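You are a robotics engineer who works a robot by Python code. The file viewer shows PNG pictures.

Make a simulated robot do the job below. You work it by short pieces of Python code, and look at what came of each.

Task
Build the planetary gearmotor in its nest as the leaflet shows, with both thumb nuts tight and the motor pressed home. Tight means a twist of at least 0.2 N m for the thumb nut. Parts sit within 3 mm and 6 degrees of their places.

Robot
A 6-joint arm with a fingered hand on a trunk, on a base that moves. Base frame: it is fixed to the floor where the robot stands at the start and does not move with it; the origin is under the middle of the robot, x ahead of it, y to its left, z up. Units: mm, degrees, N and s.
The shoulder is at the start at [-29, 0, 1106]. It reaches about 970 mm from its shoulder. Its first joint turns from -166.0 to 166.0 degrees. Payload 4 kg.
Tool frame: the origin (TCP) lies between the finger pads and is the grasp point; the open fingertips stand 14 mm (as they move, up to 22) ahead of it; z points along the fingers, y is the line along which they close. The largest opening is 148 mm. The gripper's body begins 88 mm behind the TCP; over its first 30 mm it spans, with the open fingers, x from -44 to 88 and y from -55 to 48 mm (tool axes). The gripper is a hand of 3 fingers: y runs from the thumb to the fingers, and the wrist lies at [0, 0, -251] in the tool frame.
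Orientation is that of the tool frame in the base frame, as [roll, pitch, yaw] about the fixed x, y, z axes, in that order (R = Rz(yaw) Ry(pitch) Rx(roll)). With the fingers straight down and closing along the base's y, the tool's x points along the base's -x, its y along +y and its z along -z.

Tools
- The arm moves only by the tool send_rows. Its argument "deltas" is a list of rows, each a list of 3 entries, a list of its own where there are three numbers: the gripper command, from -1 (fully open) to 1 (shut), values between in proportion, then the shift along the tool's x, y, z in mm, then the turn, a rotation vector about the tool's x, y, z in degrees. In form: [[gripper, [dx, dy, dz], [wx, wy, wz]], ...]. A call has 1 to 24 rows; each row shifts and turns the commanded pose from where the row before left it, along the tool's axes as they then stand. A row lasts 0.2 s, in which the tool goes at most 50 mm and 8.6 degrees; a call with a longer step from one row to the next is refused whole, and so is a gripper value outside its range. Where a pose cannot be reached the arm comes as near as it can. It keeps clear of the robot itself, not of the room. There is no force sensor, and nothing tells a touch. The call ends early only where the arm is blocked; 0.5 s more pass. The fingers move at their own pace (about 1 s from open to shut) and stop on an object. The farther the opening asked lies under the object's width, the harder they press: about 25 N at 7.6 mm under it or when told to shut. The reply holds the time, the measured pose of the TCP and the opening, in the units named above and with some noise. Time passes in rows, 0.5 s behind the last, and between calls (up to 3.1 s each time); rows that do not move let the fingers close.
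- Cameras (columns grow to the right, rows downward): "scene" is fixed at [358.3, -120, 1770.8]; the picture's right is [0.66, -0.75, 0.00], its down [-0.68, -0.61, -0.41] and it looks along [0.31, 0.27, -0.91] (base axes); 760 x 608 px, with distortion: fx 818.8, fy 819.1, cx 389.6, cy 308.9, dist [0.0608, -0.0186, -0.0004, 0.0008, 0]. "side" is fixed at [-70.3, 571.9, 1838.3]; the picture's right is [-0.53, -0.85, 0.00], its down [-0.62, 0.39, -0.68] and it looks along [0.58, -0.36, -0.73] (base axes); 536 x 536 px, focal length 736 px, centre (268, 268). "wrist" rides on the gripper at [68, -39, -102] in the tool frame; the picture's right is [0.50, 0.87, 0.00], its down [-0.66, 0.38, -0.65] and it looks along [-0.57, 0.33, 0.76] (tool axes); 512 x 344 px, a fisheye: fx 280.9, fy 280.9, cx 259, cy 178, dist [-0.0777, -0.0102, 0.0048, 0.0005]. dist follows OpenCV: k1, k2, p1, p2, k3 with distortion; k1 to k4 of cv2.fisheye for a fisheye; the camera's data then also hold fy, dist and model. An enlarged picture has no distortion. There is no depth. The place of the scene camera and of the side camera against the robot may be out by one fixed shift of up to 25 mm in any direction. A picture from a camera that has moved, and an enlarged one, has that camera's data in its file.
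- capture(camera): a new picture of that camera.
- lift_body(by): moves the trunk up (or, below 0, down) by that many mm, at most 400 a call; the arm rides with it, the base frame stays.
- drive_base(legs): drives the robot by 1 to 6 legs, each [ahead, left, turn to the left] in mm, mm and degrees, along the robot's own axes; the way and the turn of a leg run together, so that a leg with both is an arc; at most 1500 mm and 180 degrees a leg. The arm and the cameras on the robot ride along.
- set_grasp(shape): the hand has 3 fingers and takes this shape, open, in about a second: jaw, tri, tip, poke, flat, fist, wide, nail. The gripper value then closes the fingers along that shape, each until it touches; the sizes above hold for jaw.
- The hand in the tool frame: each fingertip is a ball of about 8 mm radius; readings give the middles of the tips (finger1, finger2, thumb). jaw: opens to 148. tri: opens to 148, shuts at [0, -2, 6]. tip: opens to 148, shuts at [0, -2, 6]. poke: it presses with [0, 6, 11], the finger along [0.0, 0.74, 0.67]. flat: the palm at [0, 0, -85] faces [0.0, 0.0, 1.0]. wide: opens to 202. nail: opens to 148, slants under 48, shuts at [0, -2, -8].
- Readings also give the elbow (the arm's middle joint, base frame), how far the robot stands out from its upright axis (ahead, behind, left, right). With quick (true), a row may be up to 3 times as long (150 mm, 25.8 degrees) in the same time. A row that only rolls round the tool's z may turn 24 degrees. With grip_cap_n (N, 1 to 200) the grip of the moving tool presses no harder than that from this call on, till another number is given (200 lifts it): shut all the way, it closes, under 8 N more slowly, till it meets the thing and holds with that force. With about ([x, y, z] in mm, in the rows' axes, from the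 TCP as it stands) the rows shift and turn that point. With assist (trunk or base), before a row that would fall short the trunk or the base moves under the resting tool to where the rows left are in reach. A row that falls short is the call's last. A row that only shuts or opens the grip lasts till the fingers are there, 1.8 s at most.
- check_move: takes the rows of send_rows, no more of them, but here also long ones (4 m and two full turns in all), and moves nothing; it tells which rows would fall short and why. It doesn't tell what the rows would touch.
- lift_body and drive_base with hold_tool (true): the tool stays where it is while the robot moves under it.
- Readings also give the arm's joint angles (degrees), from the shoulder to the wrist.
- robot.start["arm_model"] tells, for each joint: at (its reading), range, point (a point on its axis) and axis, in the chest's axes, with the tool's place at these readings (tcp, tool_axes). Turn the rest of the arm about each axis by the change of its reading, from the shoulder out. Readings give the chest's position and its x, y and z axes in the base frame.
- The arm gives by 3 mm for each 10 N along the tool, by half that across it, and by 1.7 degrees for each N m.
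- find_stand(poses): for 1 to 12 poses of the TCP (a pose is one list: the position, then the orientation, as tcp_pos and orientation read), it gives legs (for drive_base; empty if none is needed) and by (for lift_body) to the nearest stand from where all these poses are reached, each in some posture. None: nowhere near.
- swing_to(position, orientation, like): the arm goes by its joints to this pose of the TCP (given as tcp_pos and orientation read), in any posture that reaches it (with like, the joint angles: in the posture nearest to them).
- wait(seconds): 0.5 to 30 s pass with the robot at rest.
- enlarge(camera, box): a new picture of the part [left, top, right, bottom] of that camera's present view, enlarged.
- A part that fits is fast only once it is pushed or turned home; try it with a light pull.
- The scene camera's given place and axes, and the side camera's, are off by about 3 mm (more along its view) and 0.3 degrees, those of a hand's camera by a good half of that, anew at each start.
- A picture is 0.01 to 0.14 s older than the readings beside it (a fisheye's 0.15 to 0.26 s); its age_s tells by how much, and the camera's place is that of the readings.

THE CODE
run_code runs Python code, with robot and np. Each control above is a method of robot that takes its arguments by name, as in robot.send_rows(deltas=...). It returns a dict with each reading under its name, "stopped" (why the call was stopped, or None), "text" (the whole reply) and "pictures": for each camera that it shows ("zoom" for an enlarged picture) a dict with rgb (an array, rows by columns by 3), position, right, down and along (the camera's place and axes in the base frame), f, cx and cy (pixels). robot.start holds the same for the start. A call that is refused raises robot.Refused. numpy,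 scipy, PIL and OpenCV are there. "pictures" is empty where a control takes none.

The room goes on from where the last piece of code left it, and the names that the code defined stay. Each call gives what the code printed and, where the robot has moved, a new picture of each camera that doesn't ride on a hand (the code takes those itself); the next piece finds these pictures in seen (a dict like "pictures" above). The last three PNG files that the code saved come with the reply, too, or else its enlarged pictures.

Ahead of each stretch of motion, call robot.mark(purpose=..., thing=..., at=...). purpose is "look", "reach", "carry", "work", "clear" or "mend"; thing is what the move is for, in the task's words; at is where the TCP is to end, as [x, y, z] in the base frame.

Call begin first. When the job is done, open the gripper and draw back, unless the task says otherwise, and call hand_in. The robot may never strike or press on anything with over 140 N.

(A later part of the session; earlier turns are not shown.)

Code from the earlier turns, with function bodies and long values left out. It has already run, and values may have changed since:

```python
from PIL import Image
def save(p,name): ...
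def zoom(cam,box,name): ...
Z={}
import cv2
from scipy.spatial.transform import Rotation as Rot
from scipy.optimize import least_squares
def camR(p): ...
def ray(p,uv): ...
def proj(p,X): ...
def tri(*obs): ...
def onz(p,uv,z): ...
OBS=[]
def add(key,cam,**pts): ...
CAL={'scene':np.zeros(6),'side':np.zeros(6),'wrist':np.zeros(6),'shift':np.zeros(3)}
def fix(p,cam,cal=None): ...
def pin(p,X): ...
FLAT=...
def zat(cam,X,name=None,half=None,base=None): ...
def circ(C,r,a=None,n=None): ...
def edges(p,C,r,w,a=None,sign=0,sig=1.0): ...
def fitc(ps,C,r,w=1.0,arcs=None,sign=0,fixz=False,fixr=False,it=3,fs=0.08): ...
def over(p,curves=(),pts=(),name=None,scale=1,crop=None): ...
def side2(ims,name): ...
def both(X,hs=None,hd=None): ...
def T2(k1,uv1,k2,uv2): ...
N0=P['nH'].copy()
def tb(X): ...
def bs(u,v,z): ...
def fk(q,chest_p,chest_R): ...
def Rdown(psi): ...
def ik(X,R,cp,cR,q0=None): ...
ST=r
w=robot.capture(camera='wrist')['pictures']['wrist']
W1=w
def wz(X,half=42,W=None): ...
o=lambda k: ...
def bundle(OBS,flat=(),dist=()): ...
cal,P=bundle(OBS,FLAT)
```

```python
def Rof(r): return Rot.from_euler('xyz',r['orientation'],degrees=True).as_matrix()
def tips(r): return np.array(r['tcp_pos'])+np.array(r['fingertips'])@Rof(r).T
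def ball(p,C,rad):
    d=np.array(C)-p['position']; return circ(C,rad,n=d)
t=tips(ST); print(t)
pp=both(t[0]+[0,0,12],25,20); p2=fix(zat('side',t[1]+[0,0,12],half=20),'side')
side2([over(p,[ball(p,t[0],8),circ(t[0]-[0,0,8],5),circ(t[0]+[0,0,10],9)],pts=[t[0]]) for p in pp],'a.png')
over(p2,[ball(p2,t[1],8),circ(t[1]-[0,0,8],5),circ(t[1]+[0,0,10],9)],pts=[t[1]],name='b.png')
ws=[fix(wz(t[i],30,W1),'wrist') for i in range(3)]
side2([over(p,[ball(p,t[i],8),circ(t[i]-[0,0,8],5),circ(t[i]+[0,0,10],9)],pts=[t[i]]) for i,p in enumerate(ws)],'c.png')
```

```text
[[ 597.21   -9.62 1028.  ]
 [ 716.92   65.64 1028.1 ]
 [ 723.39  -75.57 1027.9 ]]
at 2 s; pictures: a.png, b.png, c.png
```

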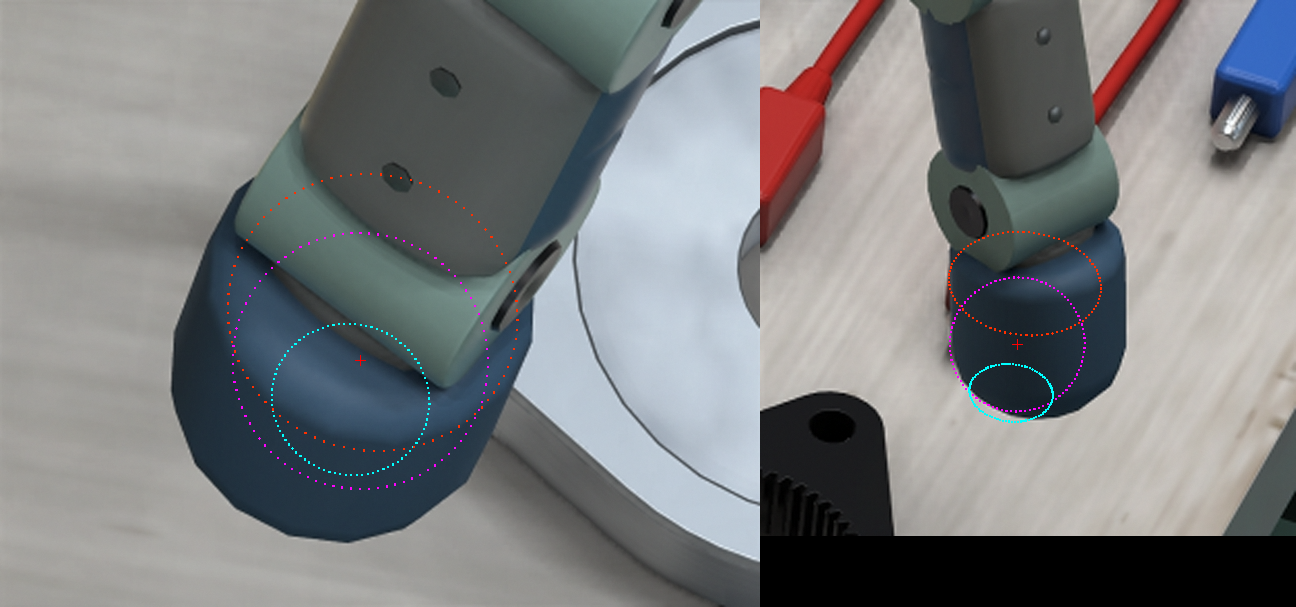

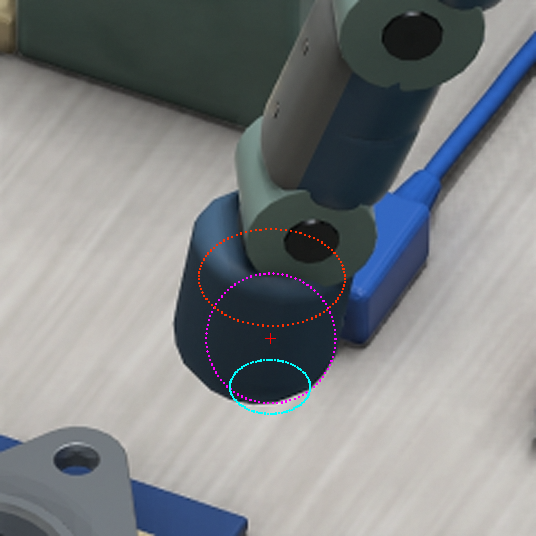

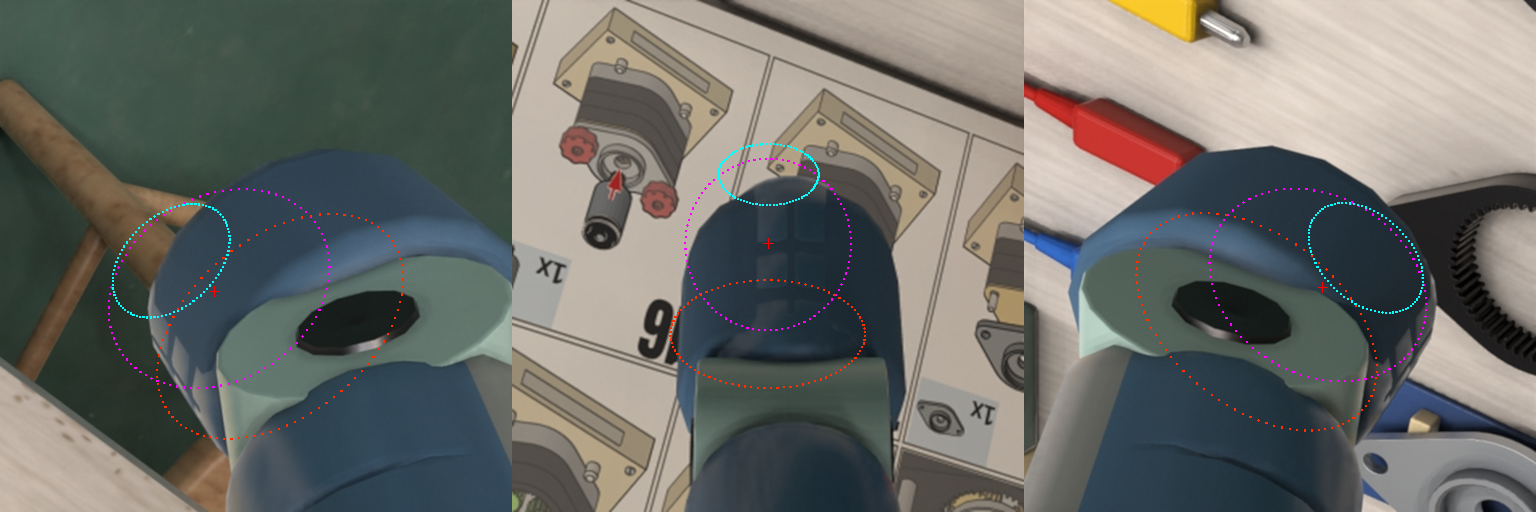

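```python
N0=P['nH'].copy(); du=(P['nBR']-P['nBL']+P['nFR']-P['nFL'])[:2]; TH=np.degrees(np.arctan2(du[1],du[0]))
U=np.array([np.cos(np.radians(TH)),np.sin(np.radians(TH)),0]); V=np.array([-U[1],U[0],0]); print(TH)
def ev(a): return np.array([np.cos(np.radians(a+TH)),np.sin(np.radians(a+TH)),0])   # unit vector at table angle a
def ang(d): return (np.degrees(np.arctan2(d[1],d[0]))-TH+180)%360-180
def Rt(psi,tilt=(0,0)): return Rot.from_rotvec(np.radians([tilt[0],tilt[1],0])).as_matrix()@Rdown(psi+TH)
def psi_of(r,near=None):
    a=ang(Rof(r)[:,1]); near=C['psi'] if near is None else near
    return near+(a-near+180)%360-180
def gw(w): return float(np.clip(1-2*w/148.,-1,1))
C={'X':np.array(ST['tcp_pos'],float),'psi':180.,'tilt':np.zeros(2),'w':148.}; C['psi']=psi_of(ST)
LOG=[]
def send(S,show=True,**kw):
    """S: rows of [x,y,z,psi,tx,ty,w] absolute"""
    global ST
    S=np.array(S,float)
    for k in range(0,len(S),24):
        rows=[];X=C['X'].copy();R=Rt(C['psi'],C['tilt'])
        for s in S[k:k+24]:
            R2=Rt(s[3],s[4:6]); rows.append([gw(s[6]),[float(x) for x in np.round(R.T@(s[:3]-X),4)],[float(x) for x in np.round(np.degrees(Rot.from_matrix(R.T@R2).as_rotvec()),4)]]); X=s[:3];R=R2
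        r=robot.send_rows(deltas=rows,**kw); ST=r
        C.update(X=s[:3].copy(),psi=s[3],tilt=s[4:6].copy(),w=s[6]); LOG.append((dict(C),{a:b for a,b in r.items() if a!='pictures'}))
        if r['stopped']:
            print('STOPPED',r['text']); C['X']=np.array(r['tcp_pos'],float); C['psi']=psi_of(r); raise RuntimeError('stopped')
    if show: stat()
    return r
def stat():
    r=ST; e=np.array(r['tcp_pos'])-C['X']; er=np.degrees(Rot.from_matrix(Rof(r)@Rt(C['psi'],C['tilt']).T).as_rotvec())
    print(f"t={r['time']} tb={tb(r['tcp_pos'])} psi={psi_of(r):.1f} err(uvz)={np.array([e@U,e@V,e[2]])} rot={np.array([er@U,er@V,er[2]])} w={r['width']} q6={r['joint angles'][-1]} tips={r['fingertips']}")
def cur(): return np.r_[C['X'],C['psi'],C['tilt'],C['w']]
def plan(wps,v=45,vend=None,rad=25,wmax=8.2,ramp=1.5):
    """wps: dicts with X, psi, tilt, w, v (mm a row on the leg to it); corners are rounded"""
    K=[cur()];vs=[]
    for w in wps:
        s=K[-1].copy()
        if 'X' in w: s[:3]=w['X']
        if 'dz' in w: s[2]+=w['dz']
        if 'z' in w: s[2]=w['z']
        if 'psi' in w: s[3]=w['psi']
        if 'tilt' in w: s[4:6]=w['tilt']
        if 'w' in w: s[6]=w['w']
        K.append(s);vs.append(w.get('v',v))
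    D=[K[0]];Vs=[]
    def seg(a,b,vv):
        for t in np.linspace(0,1,41)[1:]: D.append(a+(b-a)*t);Vs.append(vv)
    a=K[0]
    for i in range(1,len(K)):
        if i<len(K)-1:
            l1=np.linalg.norm((K[i]-K[i-1])[:3]);l2=np.linalg.norm((K[i+1]-K[i])[:3]);rr=wps[i-1].get('r',rad)
            f1=min(0.5,rr/max(l1,1e-6)) if l1>1e-6 else 0; f2=min(0.5,rr/max(l2,1e-6)) if l2>1e-6 else 0
            p=K[i]+(K[i-1]-K[i])*f1;q=K[i]+(K[i+1]-K[i])*f2
            seg(a,p,vs[i-1])
            for t in np.linspace(0,1,41)[1:]: D.append((1-t)**2*p+2*t*(1-t)*K[i]+t*t*q);Vs.append(vs[i-1]*(1-t)+vs[i]*t)
            a=q
        else: seg(a,K[i],vs[i-1])
    D=np.array(D);d=np.diff(D,axis=0);dl=np.linalg.norm(d[:,:3],axis=1);pure=dl.sum()<1e-6 and np.abs(d[:,4:6]).sum()<1e-9
    dt=np.maximum.reduce([dl/np.array(Vs),np.linalg.norm(d[:,3:6],axis=1)/(max(wmax,0) if pure else min(wmax,8.3)),np.abs(d[:,6])/28])+1e-9
    T=np.r_[0,np.cumsum(dt)];tot=T[-1];ramp=min(ramp,tot)
    n=max(1,int(np.ceil(tot+ramp-1e-6)));tt=np.arange(1,n+1)/n*(tot+ramp)
    s=np.where(tt<ramp,tt**2/(2*ramp+1e-12),np.where(tt>tot,tot-(tot+ramp-tt)**2/(2*ramp+1e-12),tt-ramp/2))
    return np.array([np.interp(s,T,D[:,j]) for j in range(7)]).T
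def go(*wps,cap=None,show=True,**kw):
    S=plan(list(wps),**kw)
    return send(S,show=show,**({} if cap is None else {'grip_cap_n':cap}))
def mark(p,thing,X): robot.mark(purpose=p,thing=thing,at=[float(round(x,1)) for x in X])
ph=[fix(Z['s_house'],'scene'),fix(Z['d_pl'],'side')]
hc=fitc(ph,np.r_[(P['studL']+P['studR'])[:2]/2,795],22.2,1.2); ha=ang(P['studR']-P['studL']); print(hc,tb(hc[0]),ha)
Hg=hc[0]+12.4*ev(ha); ZT=781.7
mark('reach','housing',[*Hg[:2],ZT+16])
r=go({'X':[*Hg[:2],ZT+16+50],'psi':180+ha,'w':92})
print(r['text'])
W2=robot.capture(camera='wrist')['pictures']['wrist']; Image.fromarray(W2['rgb']).resize((1024,688),Image.BICUBIC).save('a.png')
Z['d_h2']=zat('side',np.array(r['tcp_pos'])+[0,0,10],'b.png',half=70)
```

```text
-58.853699192606655
(array([698.83,  -0.38, 795.31]), np.float64(22.170345230035956), np.float64(0.07162161591551097)) [135.95 -26.24 795.31] -1.6198768557750327
t=4.0 tb=[147.32 -24.85 845.8 ] psi=178.6 err(uvz)=[-1.02  1.74 -1.9 ] rot=[-0.2   0.11  0.17] w=77.6 q6=-125.9 tips=[[35.7, 21.1, 4.9], [-35.5, 20.8, 4.6], [-0.2, -50.2, 5.6]]
time: 4.0
tcp_pos: [705.9, -9.4, 845.8]
orientation: [179.9, -0.2, -150.3]
width: 77.6
shape: jaw
fingertips: [[35.7, 21.1, 4.9], [-35.5, 20.8, 4.6], [-0.2, -50.2, 5.6]]
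joint angles: [31.3, 30.7, 0.0, 112.3, 8.9, 30.1, -125.9]
elbow: [502.4, 8.3, 1377.2]
joints allow a turn about the tool's z of: [300.0, -40.0]
trunk travel left (down, up): [-257.0, 60.0]
robot x, y, heading: [268.9, -4.6, 32.5]
stands out: [440.0, 289.0, 338.0, 320.0]
chest position: [216.8, -37.1, 1110.1]
chest axes: [[0.8345, 0.5305, -0.1486], [-0.5365, 0.8439, 0.0], [0.1254, 0.0797, 0.9889]]
at 4 s; pictures: scene, side, a.png, b.png
```

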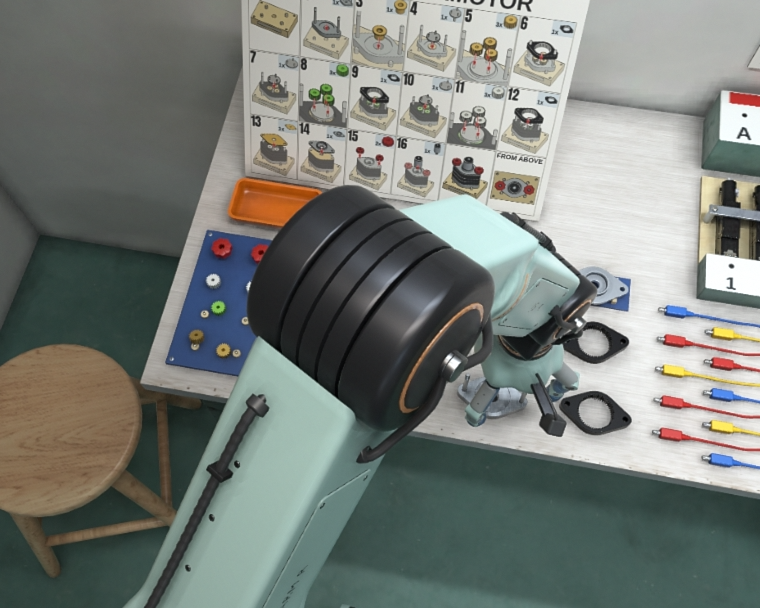

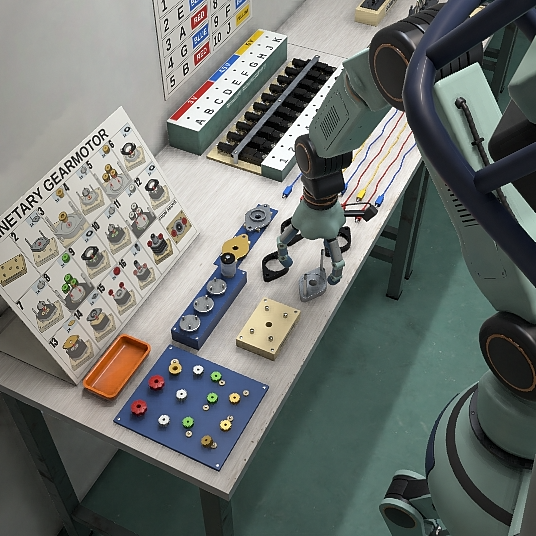

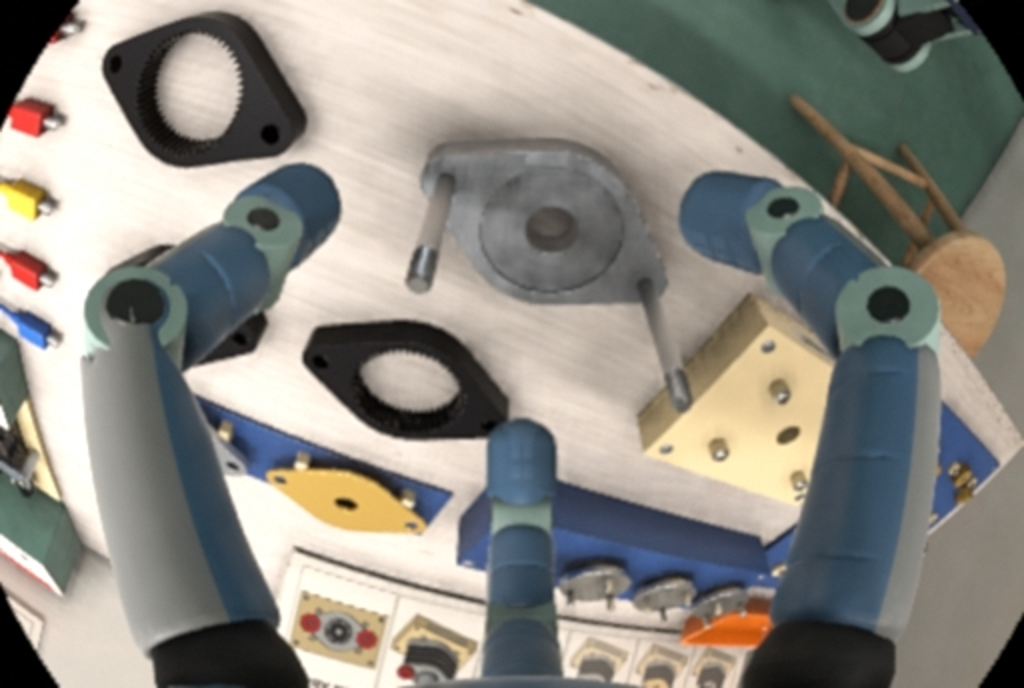

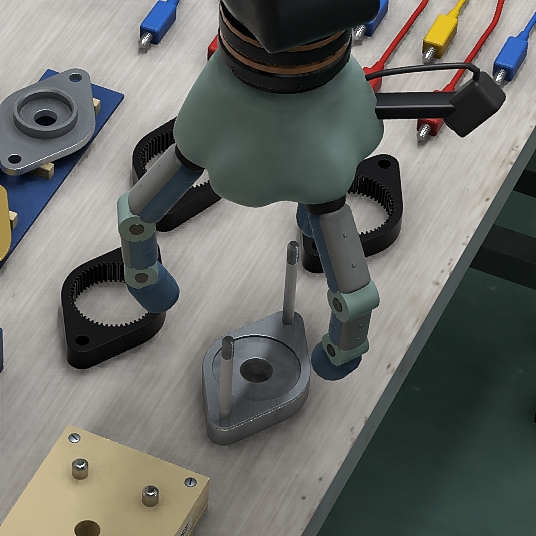

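```python
def rd(s=0.5):
    global ST
    ST=robot.wait(seconds=s); stat(); return ST
r=rd()
W2=robot.capture(camera='wrist')['pictures']['wrist']; Image.fromarray(W2['rgb']).resize((1024,688),Image.BICUBIC).save('a.png')
print(LOG[-1][0])
```

```text
t=4.7 tb=[147.19 -24.88 846.1 ] psi=178.5 err(uvz)=[-1.16  1.71 -1.6 ] rot=[-0.2   0.11  0.07] w=91.1 q6=-125.9 tips=[[47.5, 27.3, 5.7], [-45.5, 26.7, 6.6], [0.7, -54.4, 6.0]]
{'X': array([704.94, -11.17, 847.7 ]), 'psi': np.float64(178.38012314422497), 'tilt': array([0., 0.]), 'w': np.float64(92.0)}
at 5 s; pictures: scene, side, a.png
```

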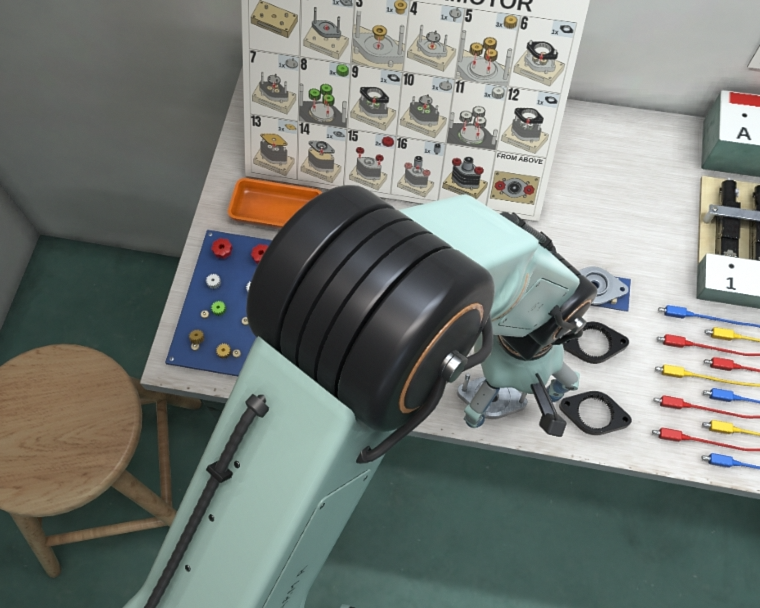

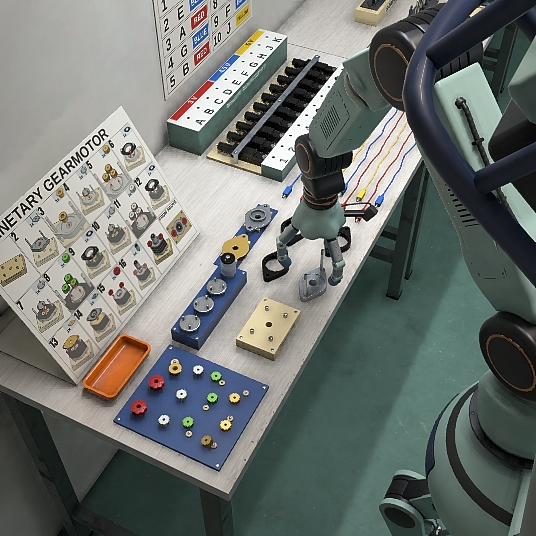

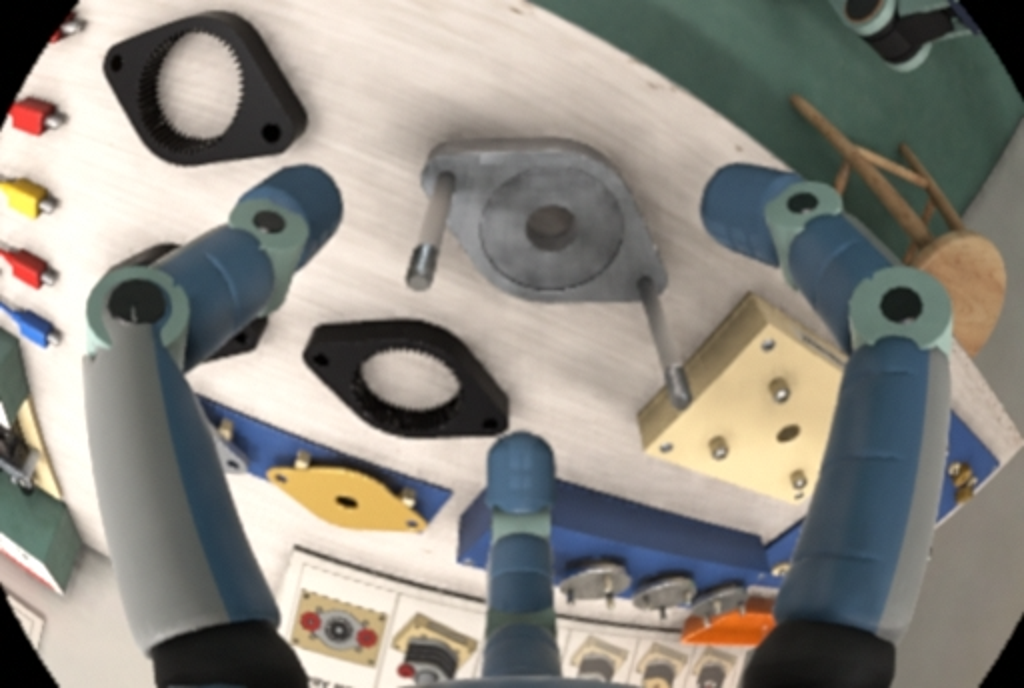

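```python
Z['w2_c']=wz(bs(-24,121,818),40,W2); Z['w2_h']=wz(hc[0]+[0,0,15],80,W2); Z['w2_n']=wz(bs(20,0,803),50,W2);Z['w2_r1']=wz(bs(151,80,795),70,W2);Z['w2_r3']=wz(bs(266,-23,795),60,W2)
o=lambda k: over(fix(Z[k],'wrist'),pts=list(P.values()))
Image.fromarray(Z['w2_c']['rgb']).resize((1024,1024),Image.BICUBIC).save('a.png')
side2([over(fix(Z['w2_h'],'wrist'),[circ(*hc[:2])],pts=list(P.values())),o('w2_n')],'b.png'); side2([o('w2_r1'),o('w2_r3')],'c.png')
```

```text
at 5 s; pictures: a.png, b.png, c.png
```

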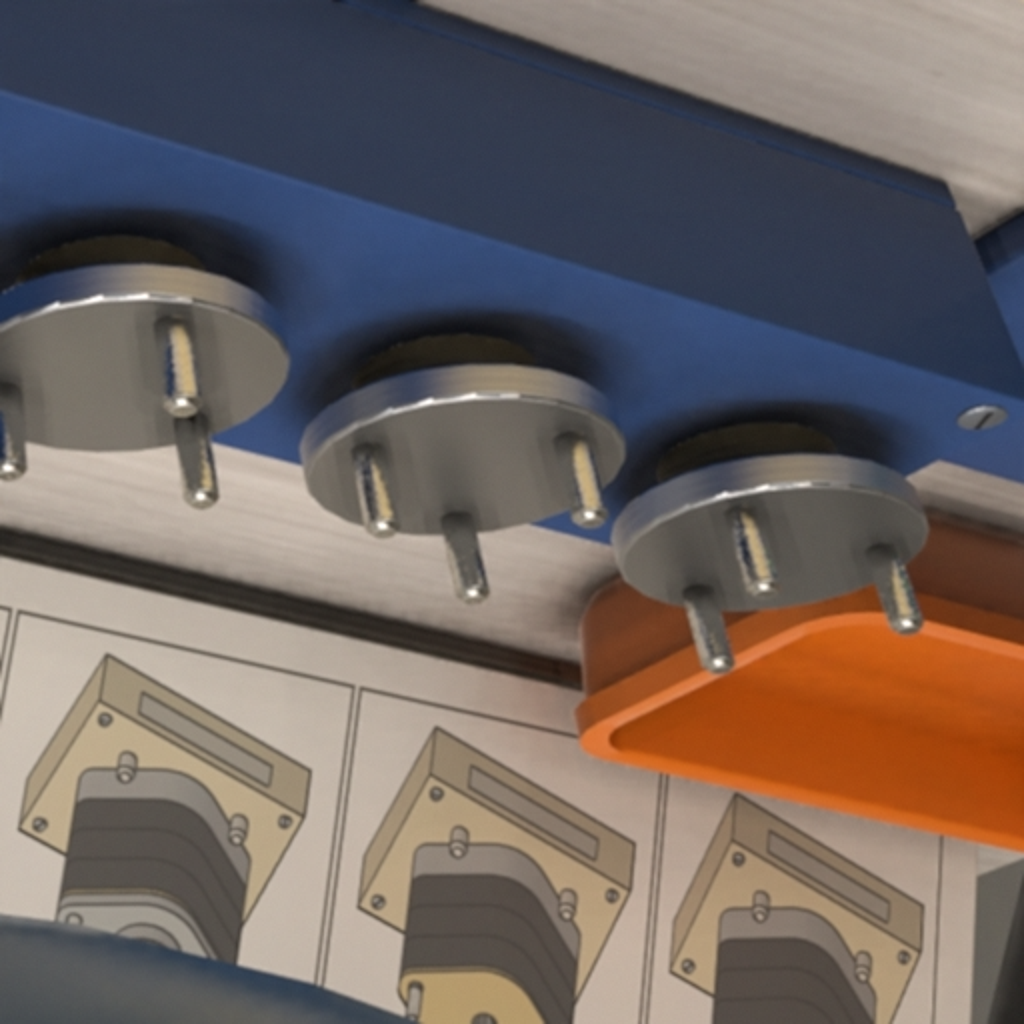

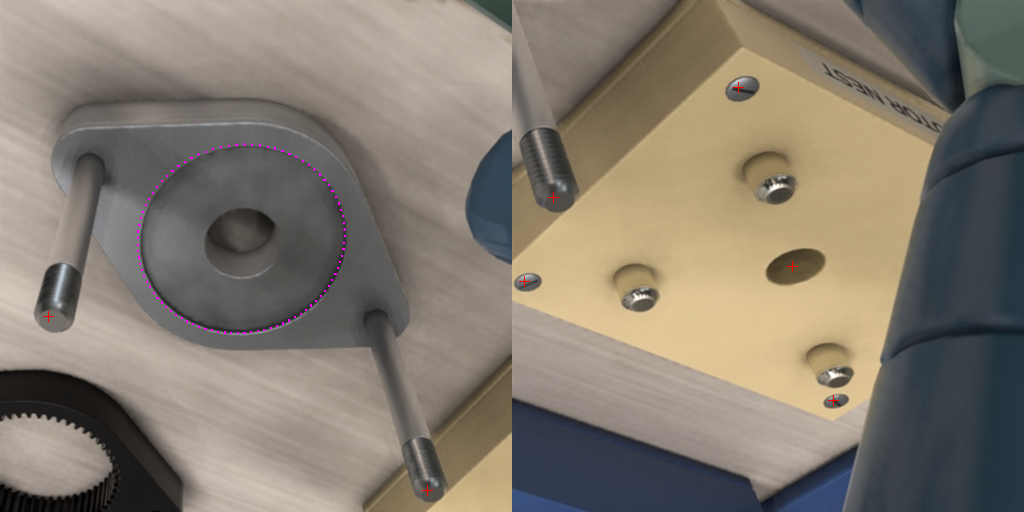

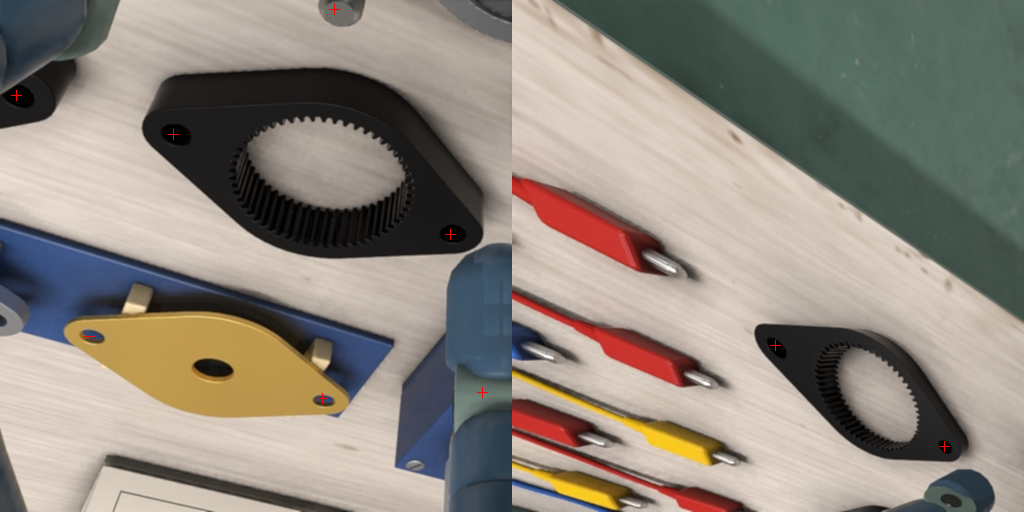

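```python
add('w2_h','wrist',studR=(55,318),studL=(429,490))
add('w2_n','wrist',nFR=(230,89),nBR=(15.5,282),nBL=(323.5,401),nH=(283.5,267))
add('w2_r1','wrist',r1R=(175.5,134.5),r1L=(453,234),gasR=(91.5,336.5),gasL=(324,400.5),r2L=(18,96))
add('w2_r3','wrist',r3R=(265,346),r3L=(434.5,446.5))
add('w2_c','wrist',bFL=(490.5,208.5))
def raw(q,cam,like):  # undo the fix: the given place and axes
    p=dict(q); p.update({k:like[k] for k in('position','right','down','along')}); return p
R1=Rot.from_euler('xyz',[180,0,-147.6],degrees=True).as_matrix(); X1=np.array([679.2,-6.5,1034.4])
s0=robot.start['pictures']['scene'];d0=robot.start['pictures']['side']
FOB=[(raw(ws[0],'wrist',W1),'wrist',30,-1,(357,322)),(raw(ws[2],'wrist',W1),'wrist',-90,1,(208,312)),(raw(p2,'side',d0),'side',150,-1,(312,240)),(raw(pp[1],'side',d0),'side',30,1,(208,211)),(raw(pp[0],'scene',s0),'scene',30,-1,(527,287))]
F2=(raw(ws[1],'wrist',W1),(279,400))
def e_(a): return np.array([np.cos(np.radians(a)),np.sin(np.radians(a)),0])
def bundle(OBS,flat=(),extra=None):
    names=sorted({o[2] for o in OBS}); names=[n for n in names if len({tuple(np.round(o[0]['position'])) for o in OBS if o[2]==n})>1]
    X0=np.array([tri(*[(fix(o[0],o[1]),o[3]) for o in OBS if o[2]==n])[0] for n in names])
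    O=[o for o in OBS if o[2] in names]; ni={n:i for i,n in enumerate(names)}
    views=sorted({tuple(o[0]['position']) for o in O if o[1]=='wrist'}); nv=len(views)
    G={}
    for p,cam,n,uv in O: G.setdefault(id(p),[p,cam,[],[]]); G[id(p)][2].append(ni[n]); G[id(p)][3].append(uv)
    def un(x): return {'scene':x[:6],'side':x[6:12],'wrist':x[12:18],'shift':x[18:21]},x[24:24+6*nv].reshape(-1,6),x[24+6*nv:].reshape(-1,3)
    def f(x):
        cal,dv,X=un(x); r=[]
        for p,cam,ii,uv in G.values():
            c2=cal
            if cam=='wrist': c2=dict(cal); c2['wrist']=cal['wrist']+dv[views.index(tuple(p['position']))]
            q=fix(p,cam,c2); c=(X[ii]-q['position'])@camR(q).T
            r.append(((c[:,:2]/c[:,2:]*q['f']+[q['cx'],q['cy']]-np.array(uv))/0.8).ravel())
        for p,cam,a,s,uv in FOB:
            q=fix(p,cam,cal); Y=X1+R1@(x[21]*e_(a)+s*x[22]*e_(a+90)+[0,0,x[23]]); r.append((pin(q,Y)-uv)/4)
        q=fix(F2[0],'wrist',cal); r.append([(pin(q,X1+R1@((x[21]-6)*e_(150)+[0,0,x[23]]))[0]-F2[1][0])/2])
        for c in('scene','side'): r.append(cal[c]/[2.5,2.5,4,.25,.25,.25])
        r.append(cal['wrist']/[1.7,1.7,2.2,.2,.2,.2]); r.append(cal['shift']/15); r.append((dv/[.2,.2,.2,.06,.06,.06]).ravel())
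        for g in flat:
            z=np.array([X[ni[n]][2] for n in g]); r.append((z-z.mean())/0.1)
        if extra: r.append(extra(cal,dict(zip(names,X))))
        return np.concatenate(r)
    x0=np.r_[CAL['scene'],CAL['side'],CAL['wrist'],CAL['shift'],82,9,-12,np.zeros(6*nv),X0.ravel()]
    s=least_squares(f,x0,loss='soft_l1'); cal,dv,X=un(s.x)
    cov=np.linalg.inv(s.jac.T@s.jac); sd=np.sqrt(np.diag(cov))
    print(cal,'joint',s.x[21:24],'\nviews',dv,'\nrms',np.sqrt(np.mean(s.fun**2)),np.abs(s.fun).max(),'sd wrist',sd[12:18],'sd nest',sd[24+6*nv+3*ni['nH']:][:3])
    return cal,dict(zip(names,X))
cal,P=bundle(OBS,FLAT); CAL.update(cal)
print(P['nH'],np.linalg.norm(P['r1L']-P['r1R']),np.linalg.norm(P['nBL']-P['nBR']),P['r1L'],P['tFR'],P['studL'],P['studR'])
```

```text
{'scene': array([-0.68,  0.81, -1.34,  0.12, -0.19,  0.03]), 'side': array([-0.92, -0.93,  2.22, -0.14,  0.03,  0.05]), 'wrist': array([-2.99,  0.91,  1.65,  0.31,  0.13,  0.07]), 'shift': array([18.92,  0.35,  7.26])} joint [ 78.28   8.71 -18.64] 
views [[-0.01 -0.03  0.09  0.05  0.01 -0.01]
 [ 0.18  0.08 -0.22 -0.02  0.01  0.03]
 [-0.1  -0.07  0.06 -0.    0.   -0.01]] 
rms 0.4746760011647226 2.2604872823692546 sd wrist [0.22 1.62 1.9  0.07 0.07 0.07] sd nest [0.38 0.43 2.5 ]
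[652.25 129.58 803.21] 72.30742478491301 96.1938078409284 [763.08  63.23 794.33] [551.69 202.62 787.54] [683.29  31.1  849.88] [718.66 -31.77 850.28]
at 5 s; pictures: none, as the robot has not moved
```

```python
def frame():
    global N0,TH,U,V
    old=TH; N0=P['nH'].copy(); du=(P['nBR']-P['nBL']+P['nFR']-P['nFL'])[:2]; TH=np.degrees(np.arctan2(du[1],du[0]))
    U=np.array([np.cos(np.radians(TH)),np.sin(np.radians(TH)),0]); V=np.array([-U[1],U[0],0]); C['psi']+=old-TH
frame()
ph=[fix(Z['s_house'],'scene'),fix(Z['d_pl'],'side'),fix(Z['w2_h'],'wrist')]
hc=fitc(ph,np.r_[(P['studL']+P['studR'])[:2]/2,795],22.2,1.2); ha=ang(P['studR']-P['studL']); print(hc,tb(hc[0]),ha)
def bias(): return np.array(ST['tcp_pos'])-C['X']
Hg=hc[0]+12.4*ev(ha); ZT=P['r1L'][2]-13; print(ZT)
b=bias()
r=go({'X':np.r_[Hg[:2],ZT+14+12]-b,'psi':180+ha,'v':20},{'X':np.r_[Hg[:2],ZT+14-1.5]-b,'v':5},rad=3)
print(np.array(r['tcp_pos'])-np.r_[Hg[:2],ZT+14], tips(r))
```

```text
(array([700.61,  -0.41, 794.41]), np.float64(22.205342396411606), np.float64(0.07869895613496247)) [136.23 -26.03 794.41] -1.8633655828665496
781.3256106615913
t=6.1 tb=[148.6  -28.16 795.3 ] psi=178.5 err(uvz)=[-1.17 -0.03 -0.13] rot=[-0.2   0.11  0.34] w=91.2 q6=-128.1 tips=[[47.5, 27.3, 5.7], [-45.5, 26.7, 6.6], [0.7, -54.4, 6.0]]
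[-1.49 -0.88 -0.03] [[650.39 -11.92 789.81]
 [731.47  33.63 788.59]
 [731.52 -59.7  789.21]]
at 6 s; pictures: scene, side
```

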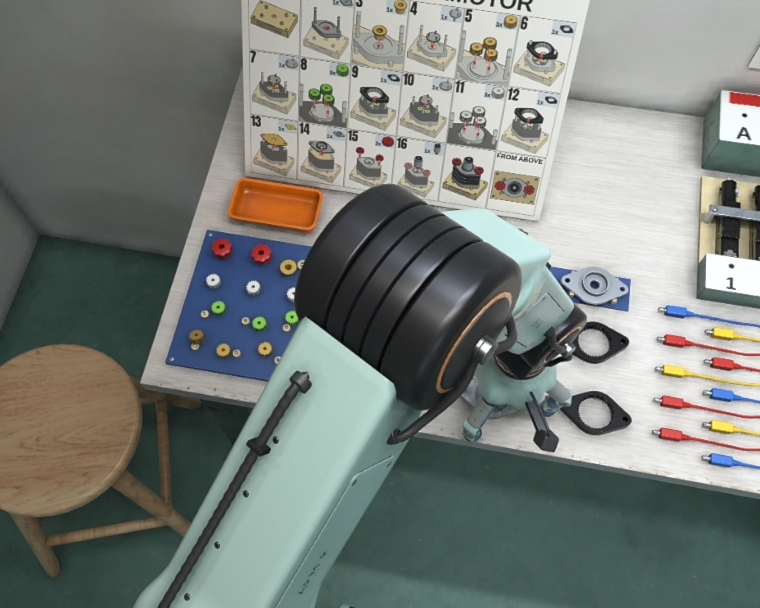

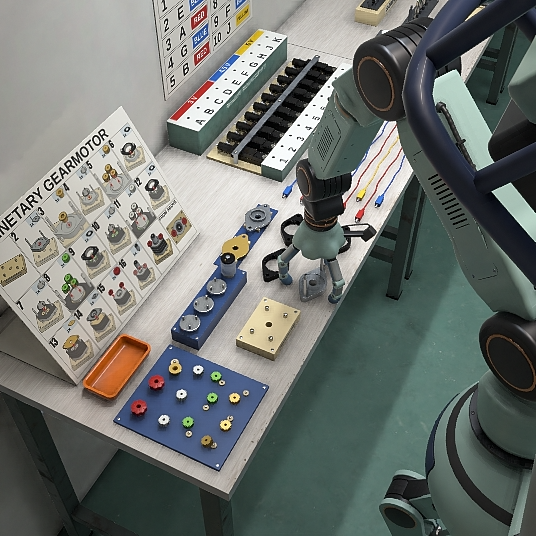

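```python
b=bias(); print(ST['joint angles'])
r=go({'X':np.r_[Hg[:2],ZT+14-2.5]-b,'v':3})
print(np.array(r['tcp_pos'])-np.r_[Hg[:2],ZT+14], tips(r), r['joint angles'],r['chest position'])
```

```text
[31.2, 37.2, 0.0, 111.8, 10.9, 24.2, -128.1]
t=6.9 tb=[149.09 -27.17 794.1 ] psi=178.5 err(uvz)=[-0.71 -0.77  1.15] rot=[-0.09  0.2   0.34] w=91.6 q6=-128.3 tips=[[47.5, 27.3, 5.7], [-45.5, 26.7, 6.6], [0.7, -54.4, 6.0]]
[-0.39 -0.78 -1.23] [[651.5  -11.81 788.58]
 [732.57  33.75 787.51]
 [732.62 -59.59 787.91]] [31.2, 37.3, 0.0, 111.5, 11.1, 24.4, -128.3] [216.7, -37.1, 1110.1]
at 7 s; pictures: scene, side
```

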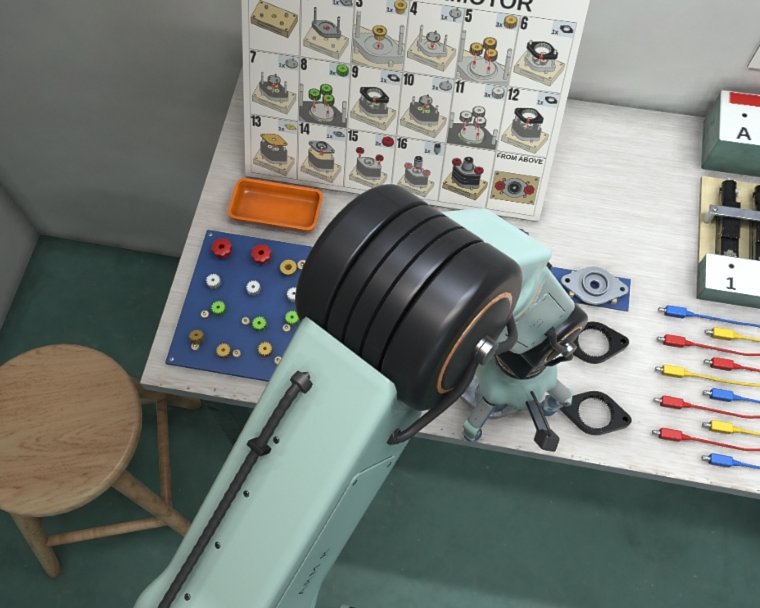

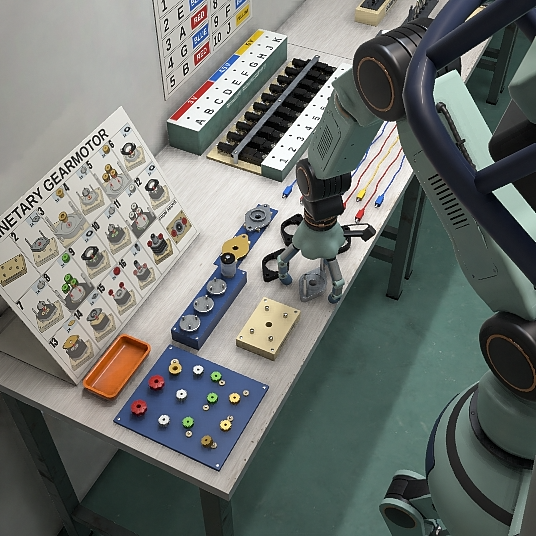

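```python
t=tips(ST); W3=robot.capture(camera='wrist')['pictures']['wrist']
pa=[fix(zat('side',t[i],half=20),'side') for i in (0,1)]
side2([over(p,[ball(p,t[i],8)],pts=[t[i]]) for i,p in enumerate(pa)],'a.png')
pa=[fix(wz(t[i],30,W3),'wrist') for i in range(3)]
side2([over(p,[ball(p,t[i],8)],pts=[t[i]]) for i,p in enumerate(pa)],'b.png')
Image.fromarray(W3['rgb']).resize((1024,688),Image.BICUBIC).save('c.png')
```

```text
at 7 s; pictures: a.png, b.png, c.png
```

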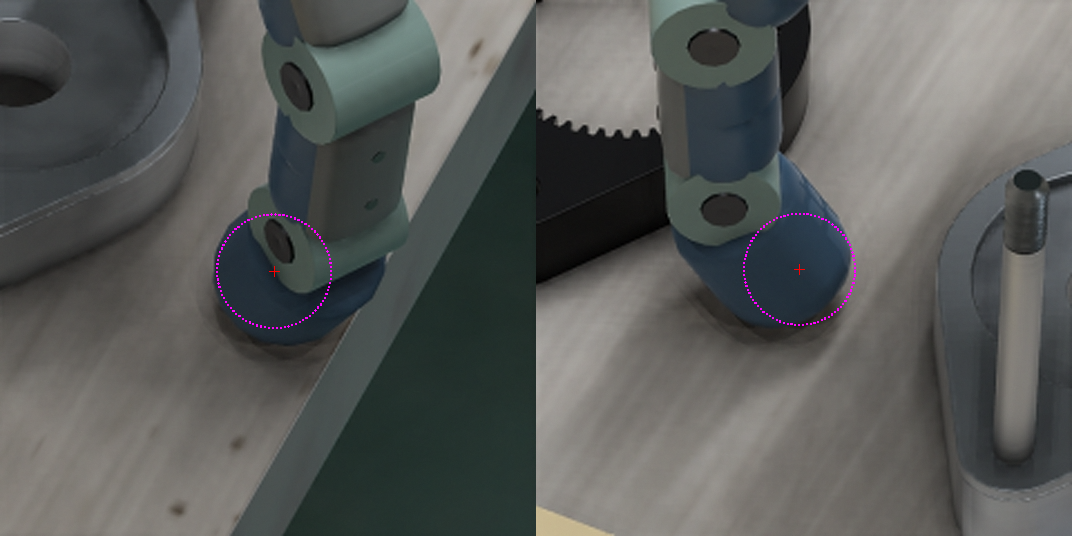

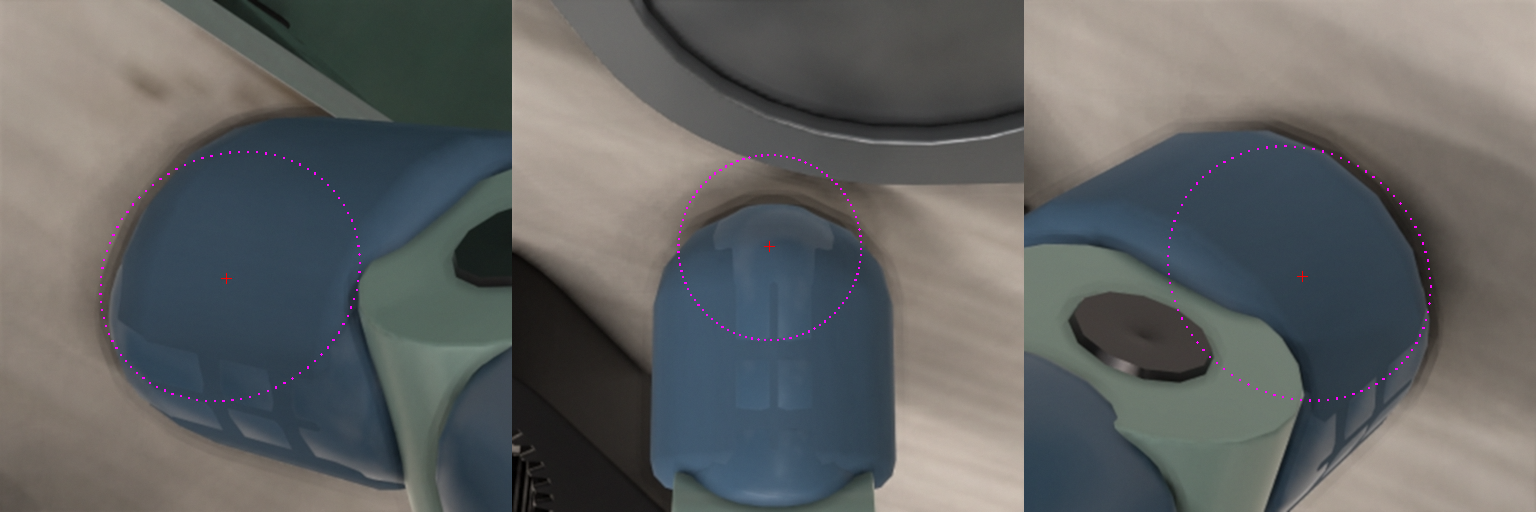

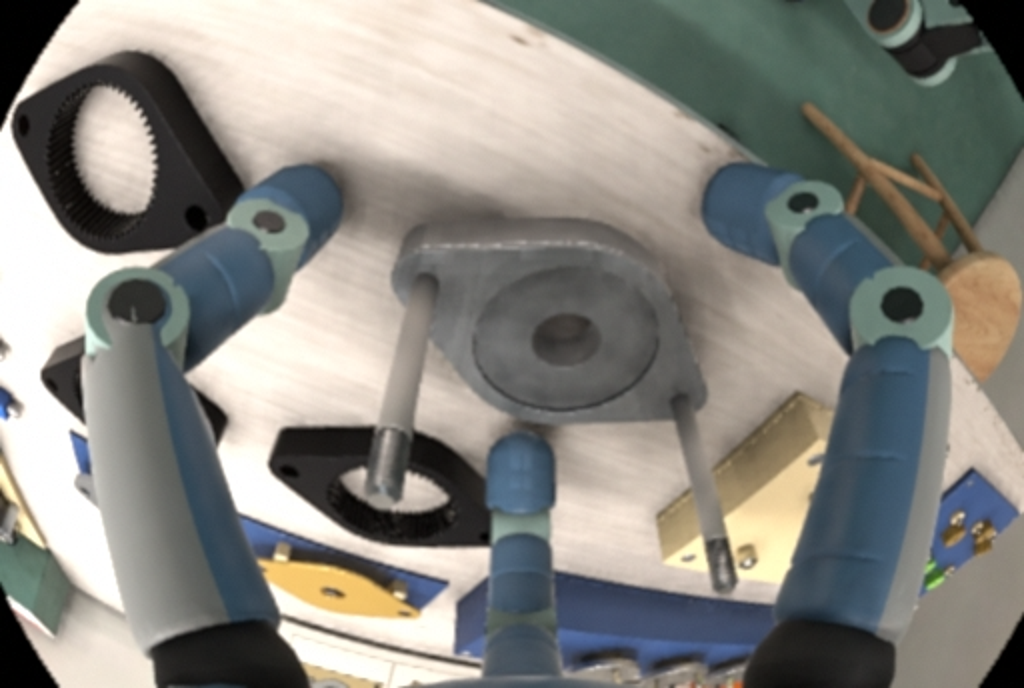

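```python
r=go({'dz':-3,'v':3})
print(np.array(r['tcp_pos'])-np.r_[Hg[:2],ZT+14], tips(r), r['joint angles'],r['chest position'])
```

```text
t=7.5 tb=[148.87 -26.57 795.1 ] psi=178.6 err(uvz)=[-0.93 -0.16  5.15] rot=[0.22 0.59 0.44] w=92.1 q6=-129.1 tips=[[47.5, 26.6, 6.0], [-45.2, 26.2, 5.9], [0.7, -54.4, 6.0]]
[ 0.01 -0.28 -0.23] [[652.25 -11.96 789.21]
 [732.89  33.76 789.63]
 [733.12 -58.99 788.53]] [31.4, 37.5, 0.0, 111.2, 11.8, 24.6, -129.1] [215.7, -35.8, 1110.6]
at 7 s; pictures: scene, side
```

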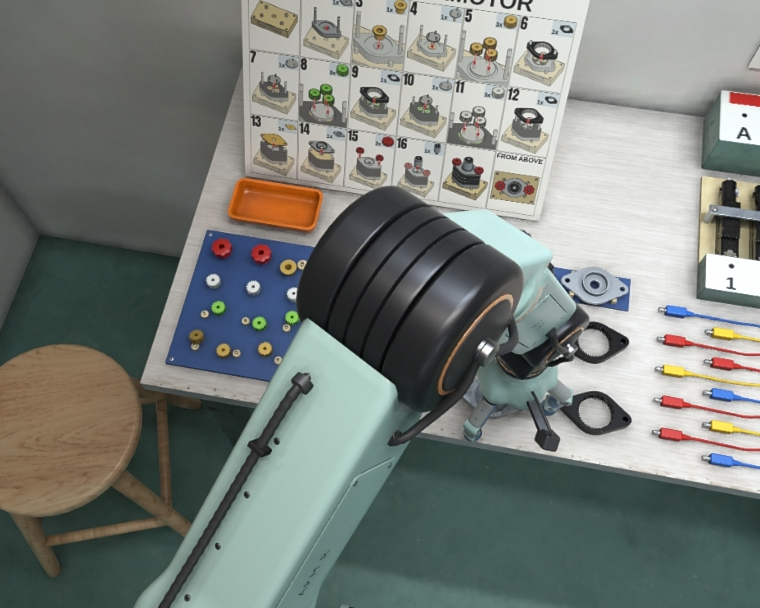

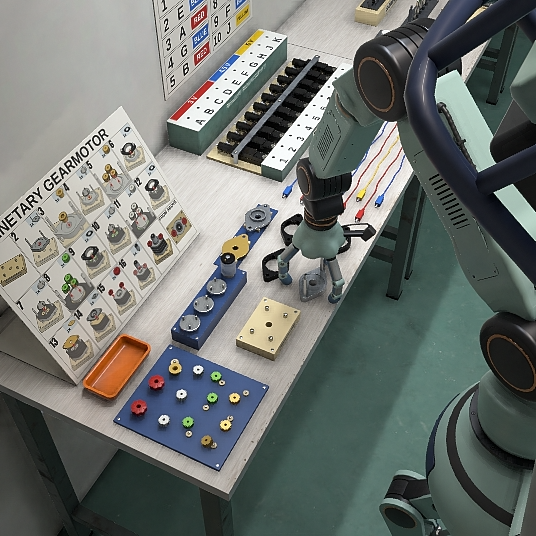

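```python
W4=robot.capture(camera='wrist')['pictures']['wrist']
def klt(Wa,Wb,pts3):
    a=fix(Wa,'wrist');b=fix(Wb,'wrist'); uv=proj(a,pts3).astype(np.float32); pr=proj(b,pts3)
    g=lambda p: cv2.cvtColor(p['rgb'],cv2.COLOR_RGB2GRAY)
    n,st,er=cv2.calcOpticalFlowPyrLK(g(a),g(b),uv.reshape(-1,1,2),None,winSize=(15,15),maxLevel=2)
    return np.c_[n.reshape(-1,2)-uv,pr-uv]
print(klt(W3,W4,np.array([hc[0],P['studL'],P['studR'],P['r3L'],P['r1R'],P['r3R']])))
print(W3['position'],W4['position'])
Z['w4_h']=wz(hc[0]+[0,0,15],80,W4)
print(fitc([fix(Z['w4_h'],'wrist')],hc[0],22.2,1.5,fixr=True),hc)
over(fix(Z['w4_h'],'wrist'),[circ(*hc[:2])],pts=list(P.values()),name='a.png',scale=1.5)
```

```text
[[ 2.41 -0.33  2.57  1.99]
 [ 2.01 -0.2   3.3   2.42]
 [ 2.47  0.81  3.43  5.15]
 [ 0.84 -0.44 -0.01  1.92]
 [ 0.69 -0.37  1.13  2.16]
 [-0.43 -0.51 -1.44  1.5 ]]
[665.4 -78.1 898. ] [666.3 -79.  896.2]
(array([700.97,   0.24, 794.51]), 22.2, np.float64(0.04663197380717321)) (array([700.61,  -0.41, 794.41]), np.float64(22.205342396411606), np.float64(0.07869895613496247))
at 7 s; pictures: a.png
```

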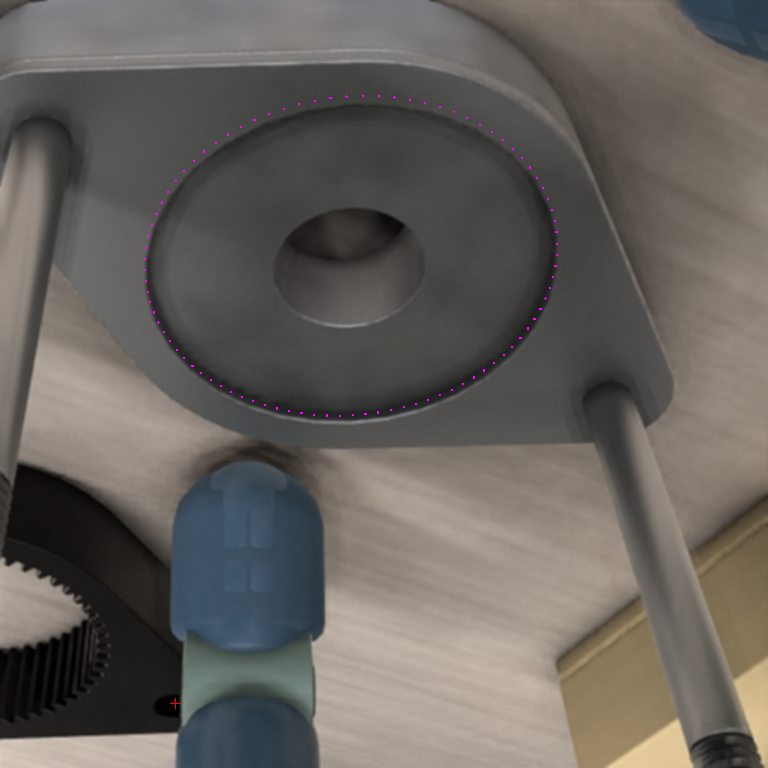

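```python
r=go({'z':798.0,'v':5})
for i in range(6):
    w=robot.capture(camera='wrist')['pictures']['wrist']
    z=fix(wz(hc[0]+[0,0,15],80,w),'wrist')
    print('   cam',w['position'],z['position'],w['age_s'],fitc([z],hc[0],22.2,1.5,fixr=True,fixz=True)[0])
    r=rd(); print('   ',r['joint angles'],r['chest position'])
```

```text
t=8.4 tb=[147.75 -26.48 797.8 ] psi=178.3 err(uvz)=[-2.04 -0.07 -0.2 ] rot=[-0.09  0.2   0.14] w=93.2 q6=-127.9 tips=[[45.8, 26.5, 5.8], [-47.1, 27.7, 6.0], [0.7, -54.4, 6.0]]
   cam [664.5 -77.7 902.3] [667.97 -77.69 901.64] 0.18 [699.99   2.43 794.41]
t=8.9 tb=[147.75 -26.48 797.9 ] psi=178.3 err(uvz)=[-2.04 -0.07 -0.1 ] rot=[-0.09  0.2   0.14] w=92.9 q6=-127.8 tips=[[45.8, 26.5, 5.8], [-47.1, 27.7, 6.0], [0.7, -54.4, 6.0]]
    [31.2, 36.9, 0.0, 111.6, 10.7, 24.7, -127.8] [217.2, -35.8, 1111.8]
   cam [664.5 -77.6 902.4] [667.97 -77.59 901.74] 0.192 [700.52   0.3  794.41]
t=9.4 tb=[147.75 -26.48 797.9 ] psi=178.3 err(uvz)=[-2.04 -0.07 -0.1 ] rot=[-0.09  0.2   0.14] w=92.9 q6=-127.8 tips=[[45.8, 26.5, 5.8], [-47.1, 27.7, 6.0], [0.7, -54.4, 6.0]]
    [31.2, 36.9, 0.0, 111.6, 10.7, 24.7, -127.8] [217.2, -35.8, 1111.8]
   cam [664.5 -77.7 902.4] [667.97 -77.69 901.74] 0.204 [700.43   0.11 794.41]
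t=9.9 tb=[147.75 -26.48 797.9 ] psi=178.3 err(uvz)=[-2.04 -0.07 -0.1 ] rot=[-0.09  0.2   0.14] w=92.9 q6=-127.8 tips=[[45.8, 26.5, 5.8], [-47.1, 27.7, 6.0], [0.7, -54.4, 6.0]]
    [31.2, 36.9, 0.0, 111.6, 10.7, 24.7, -127.8] [217.2, -35.8, 1111.8]
   cam [664.5 -77.7 902.3] [667.97 -77.69 901.64] 0.182 [700.48   0.07 794.41]
t=10.4 tb=[147.75 -26.48 797.9 ] psi=178.3 err(uvz)=[-2.04 -0.07 -0.1 ] rot=[-0.09  0.2   0.14] w=92.9 q6=-127.8 tips=[[45.8, 26.5, 5.8], [-47.1, 27.7, 6.0], [0.7, -54.4, 6.0]]
    [31.2, 36.9, 0.0, 111.6, 10.7, 24.7, -127.8] [217.2, -35.8, 1111.8]
   cam [664.5 -77.7 902.3] [667.97 -77.69 901.64] 0.194 [700.74   0.6  794.41]
t=11.0 tb=[147.75 -26.48 797.9 ] psi=178.3 err(uvz)=[-2.04 -0.07 -0.1 ] rot=[-0.09  0.2   0.14] w=92.9 q6=-127.8 tips=[[45.8, 26.5, 5.8], [-47.1, 27.7, 6.0], [0.7, -54.4, 6.0]]
    [31.2, 36.9, 0.0, 111.6, 10.7, 24.7, -127.8] [217.2, -35.8, 1111.8]
   cam [664.5 -77.7 902.3] [667.97 -77.69 901.64] 0.206 [699.88   2.31 794.41]
t=11.5 tb=[147.75 -26.48 797.9 ] psi=178.3 err(uvz)=[-2.04 -0.07 -0.1 ] rot=[-0.09  0.2   0.14] w=92.9 q6=-127.8 tips=[[45.8, 26.5, 5.8], [-47.1, 27.7, 6.0], [0.7, -54.4, 6.0]]
    [31.2, 36.9, 0.0, 111.6, 10.7, 24.7, -127.8] [217.2, -35.8, 1111.8]
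at 11 s; pictures: scene, side, 107_zoom.png, 110_zoom.png, 113_zoom.png
```

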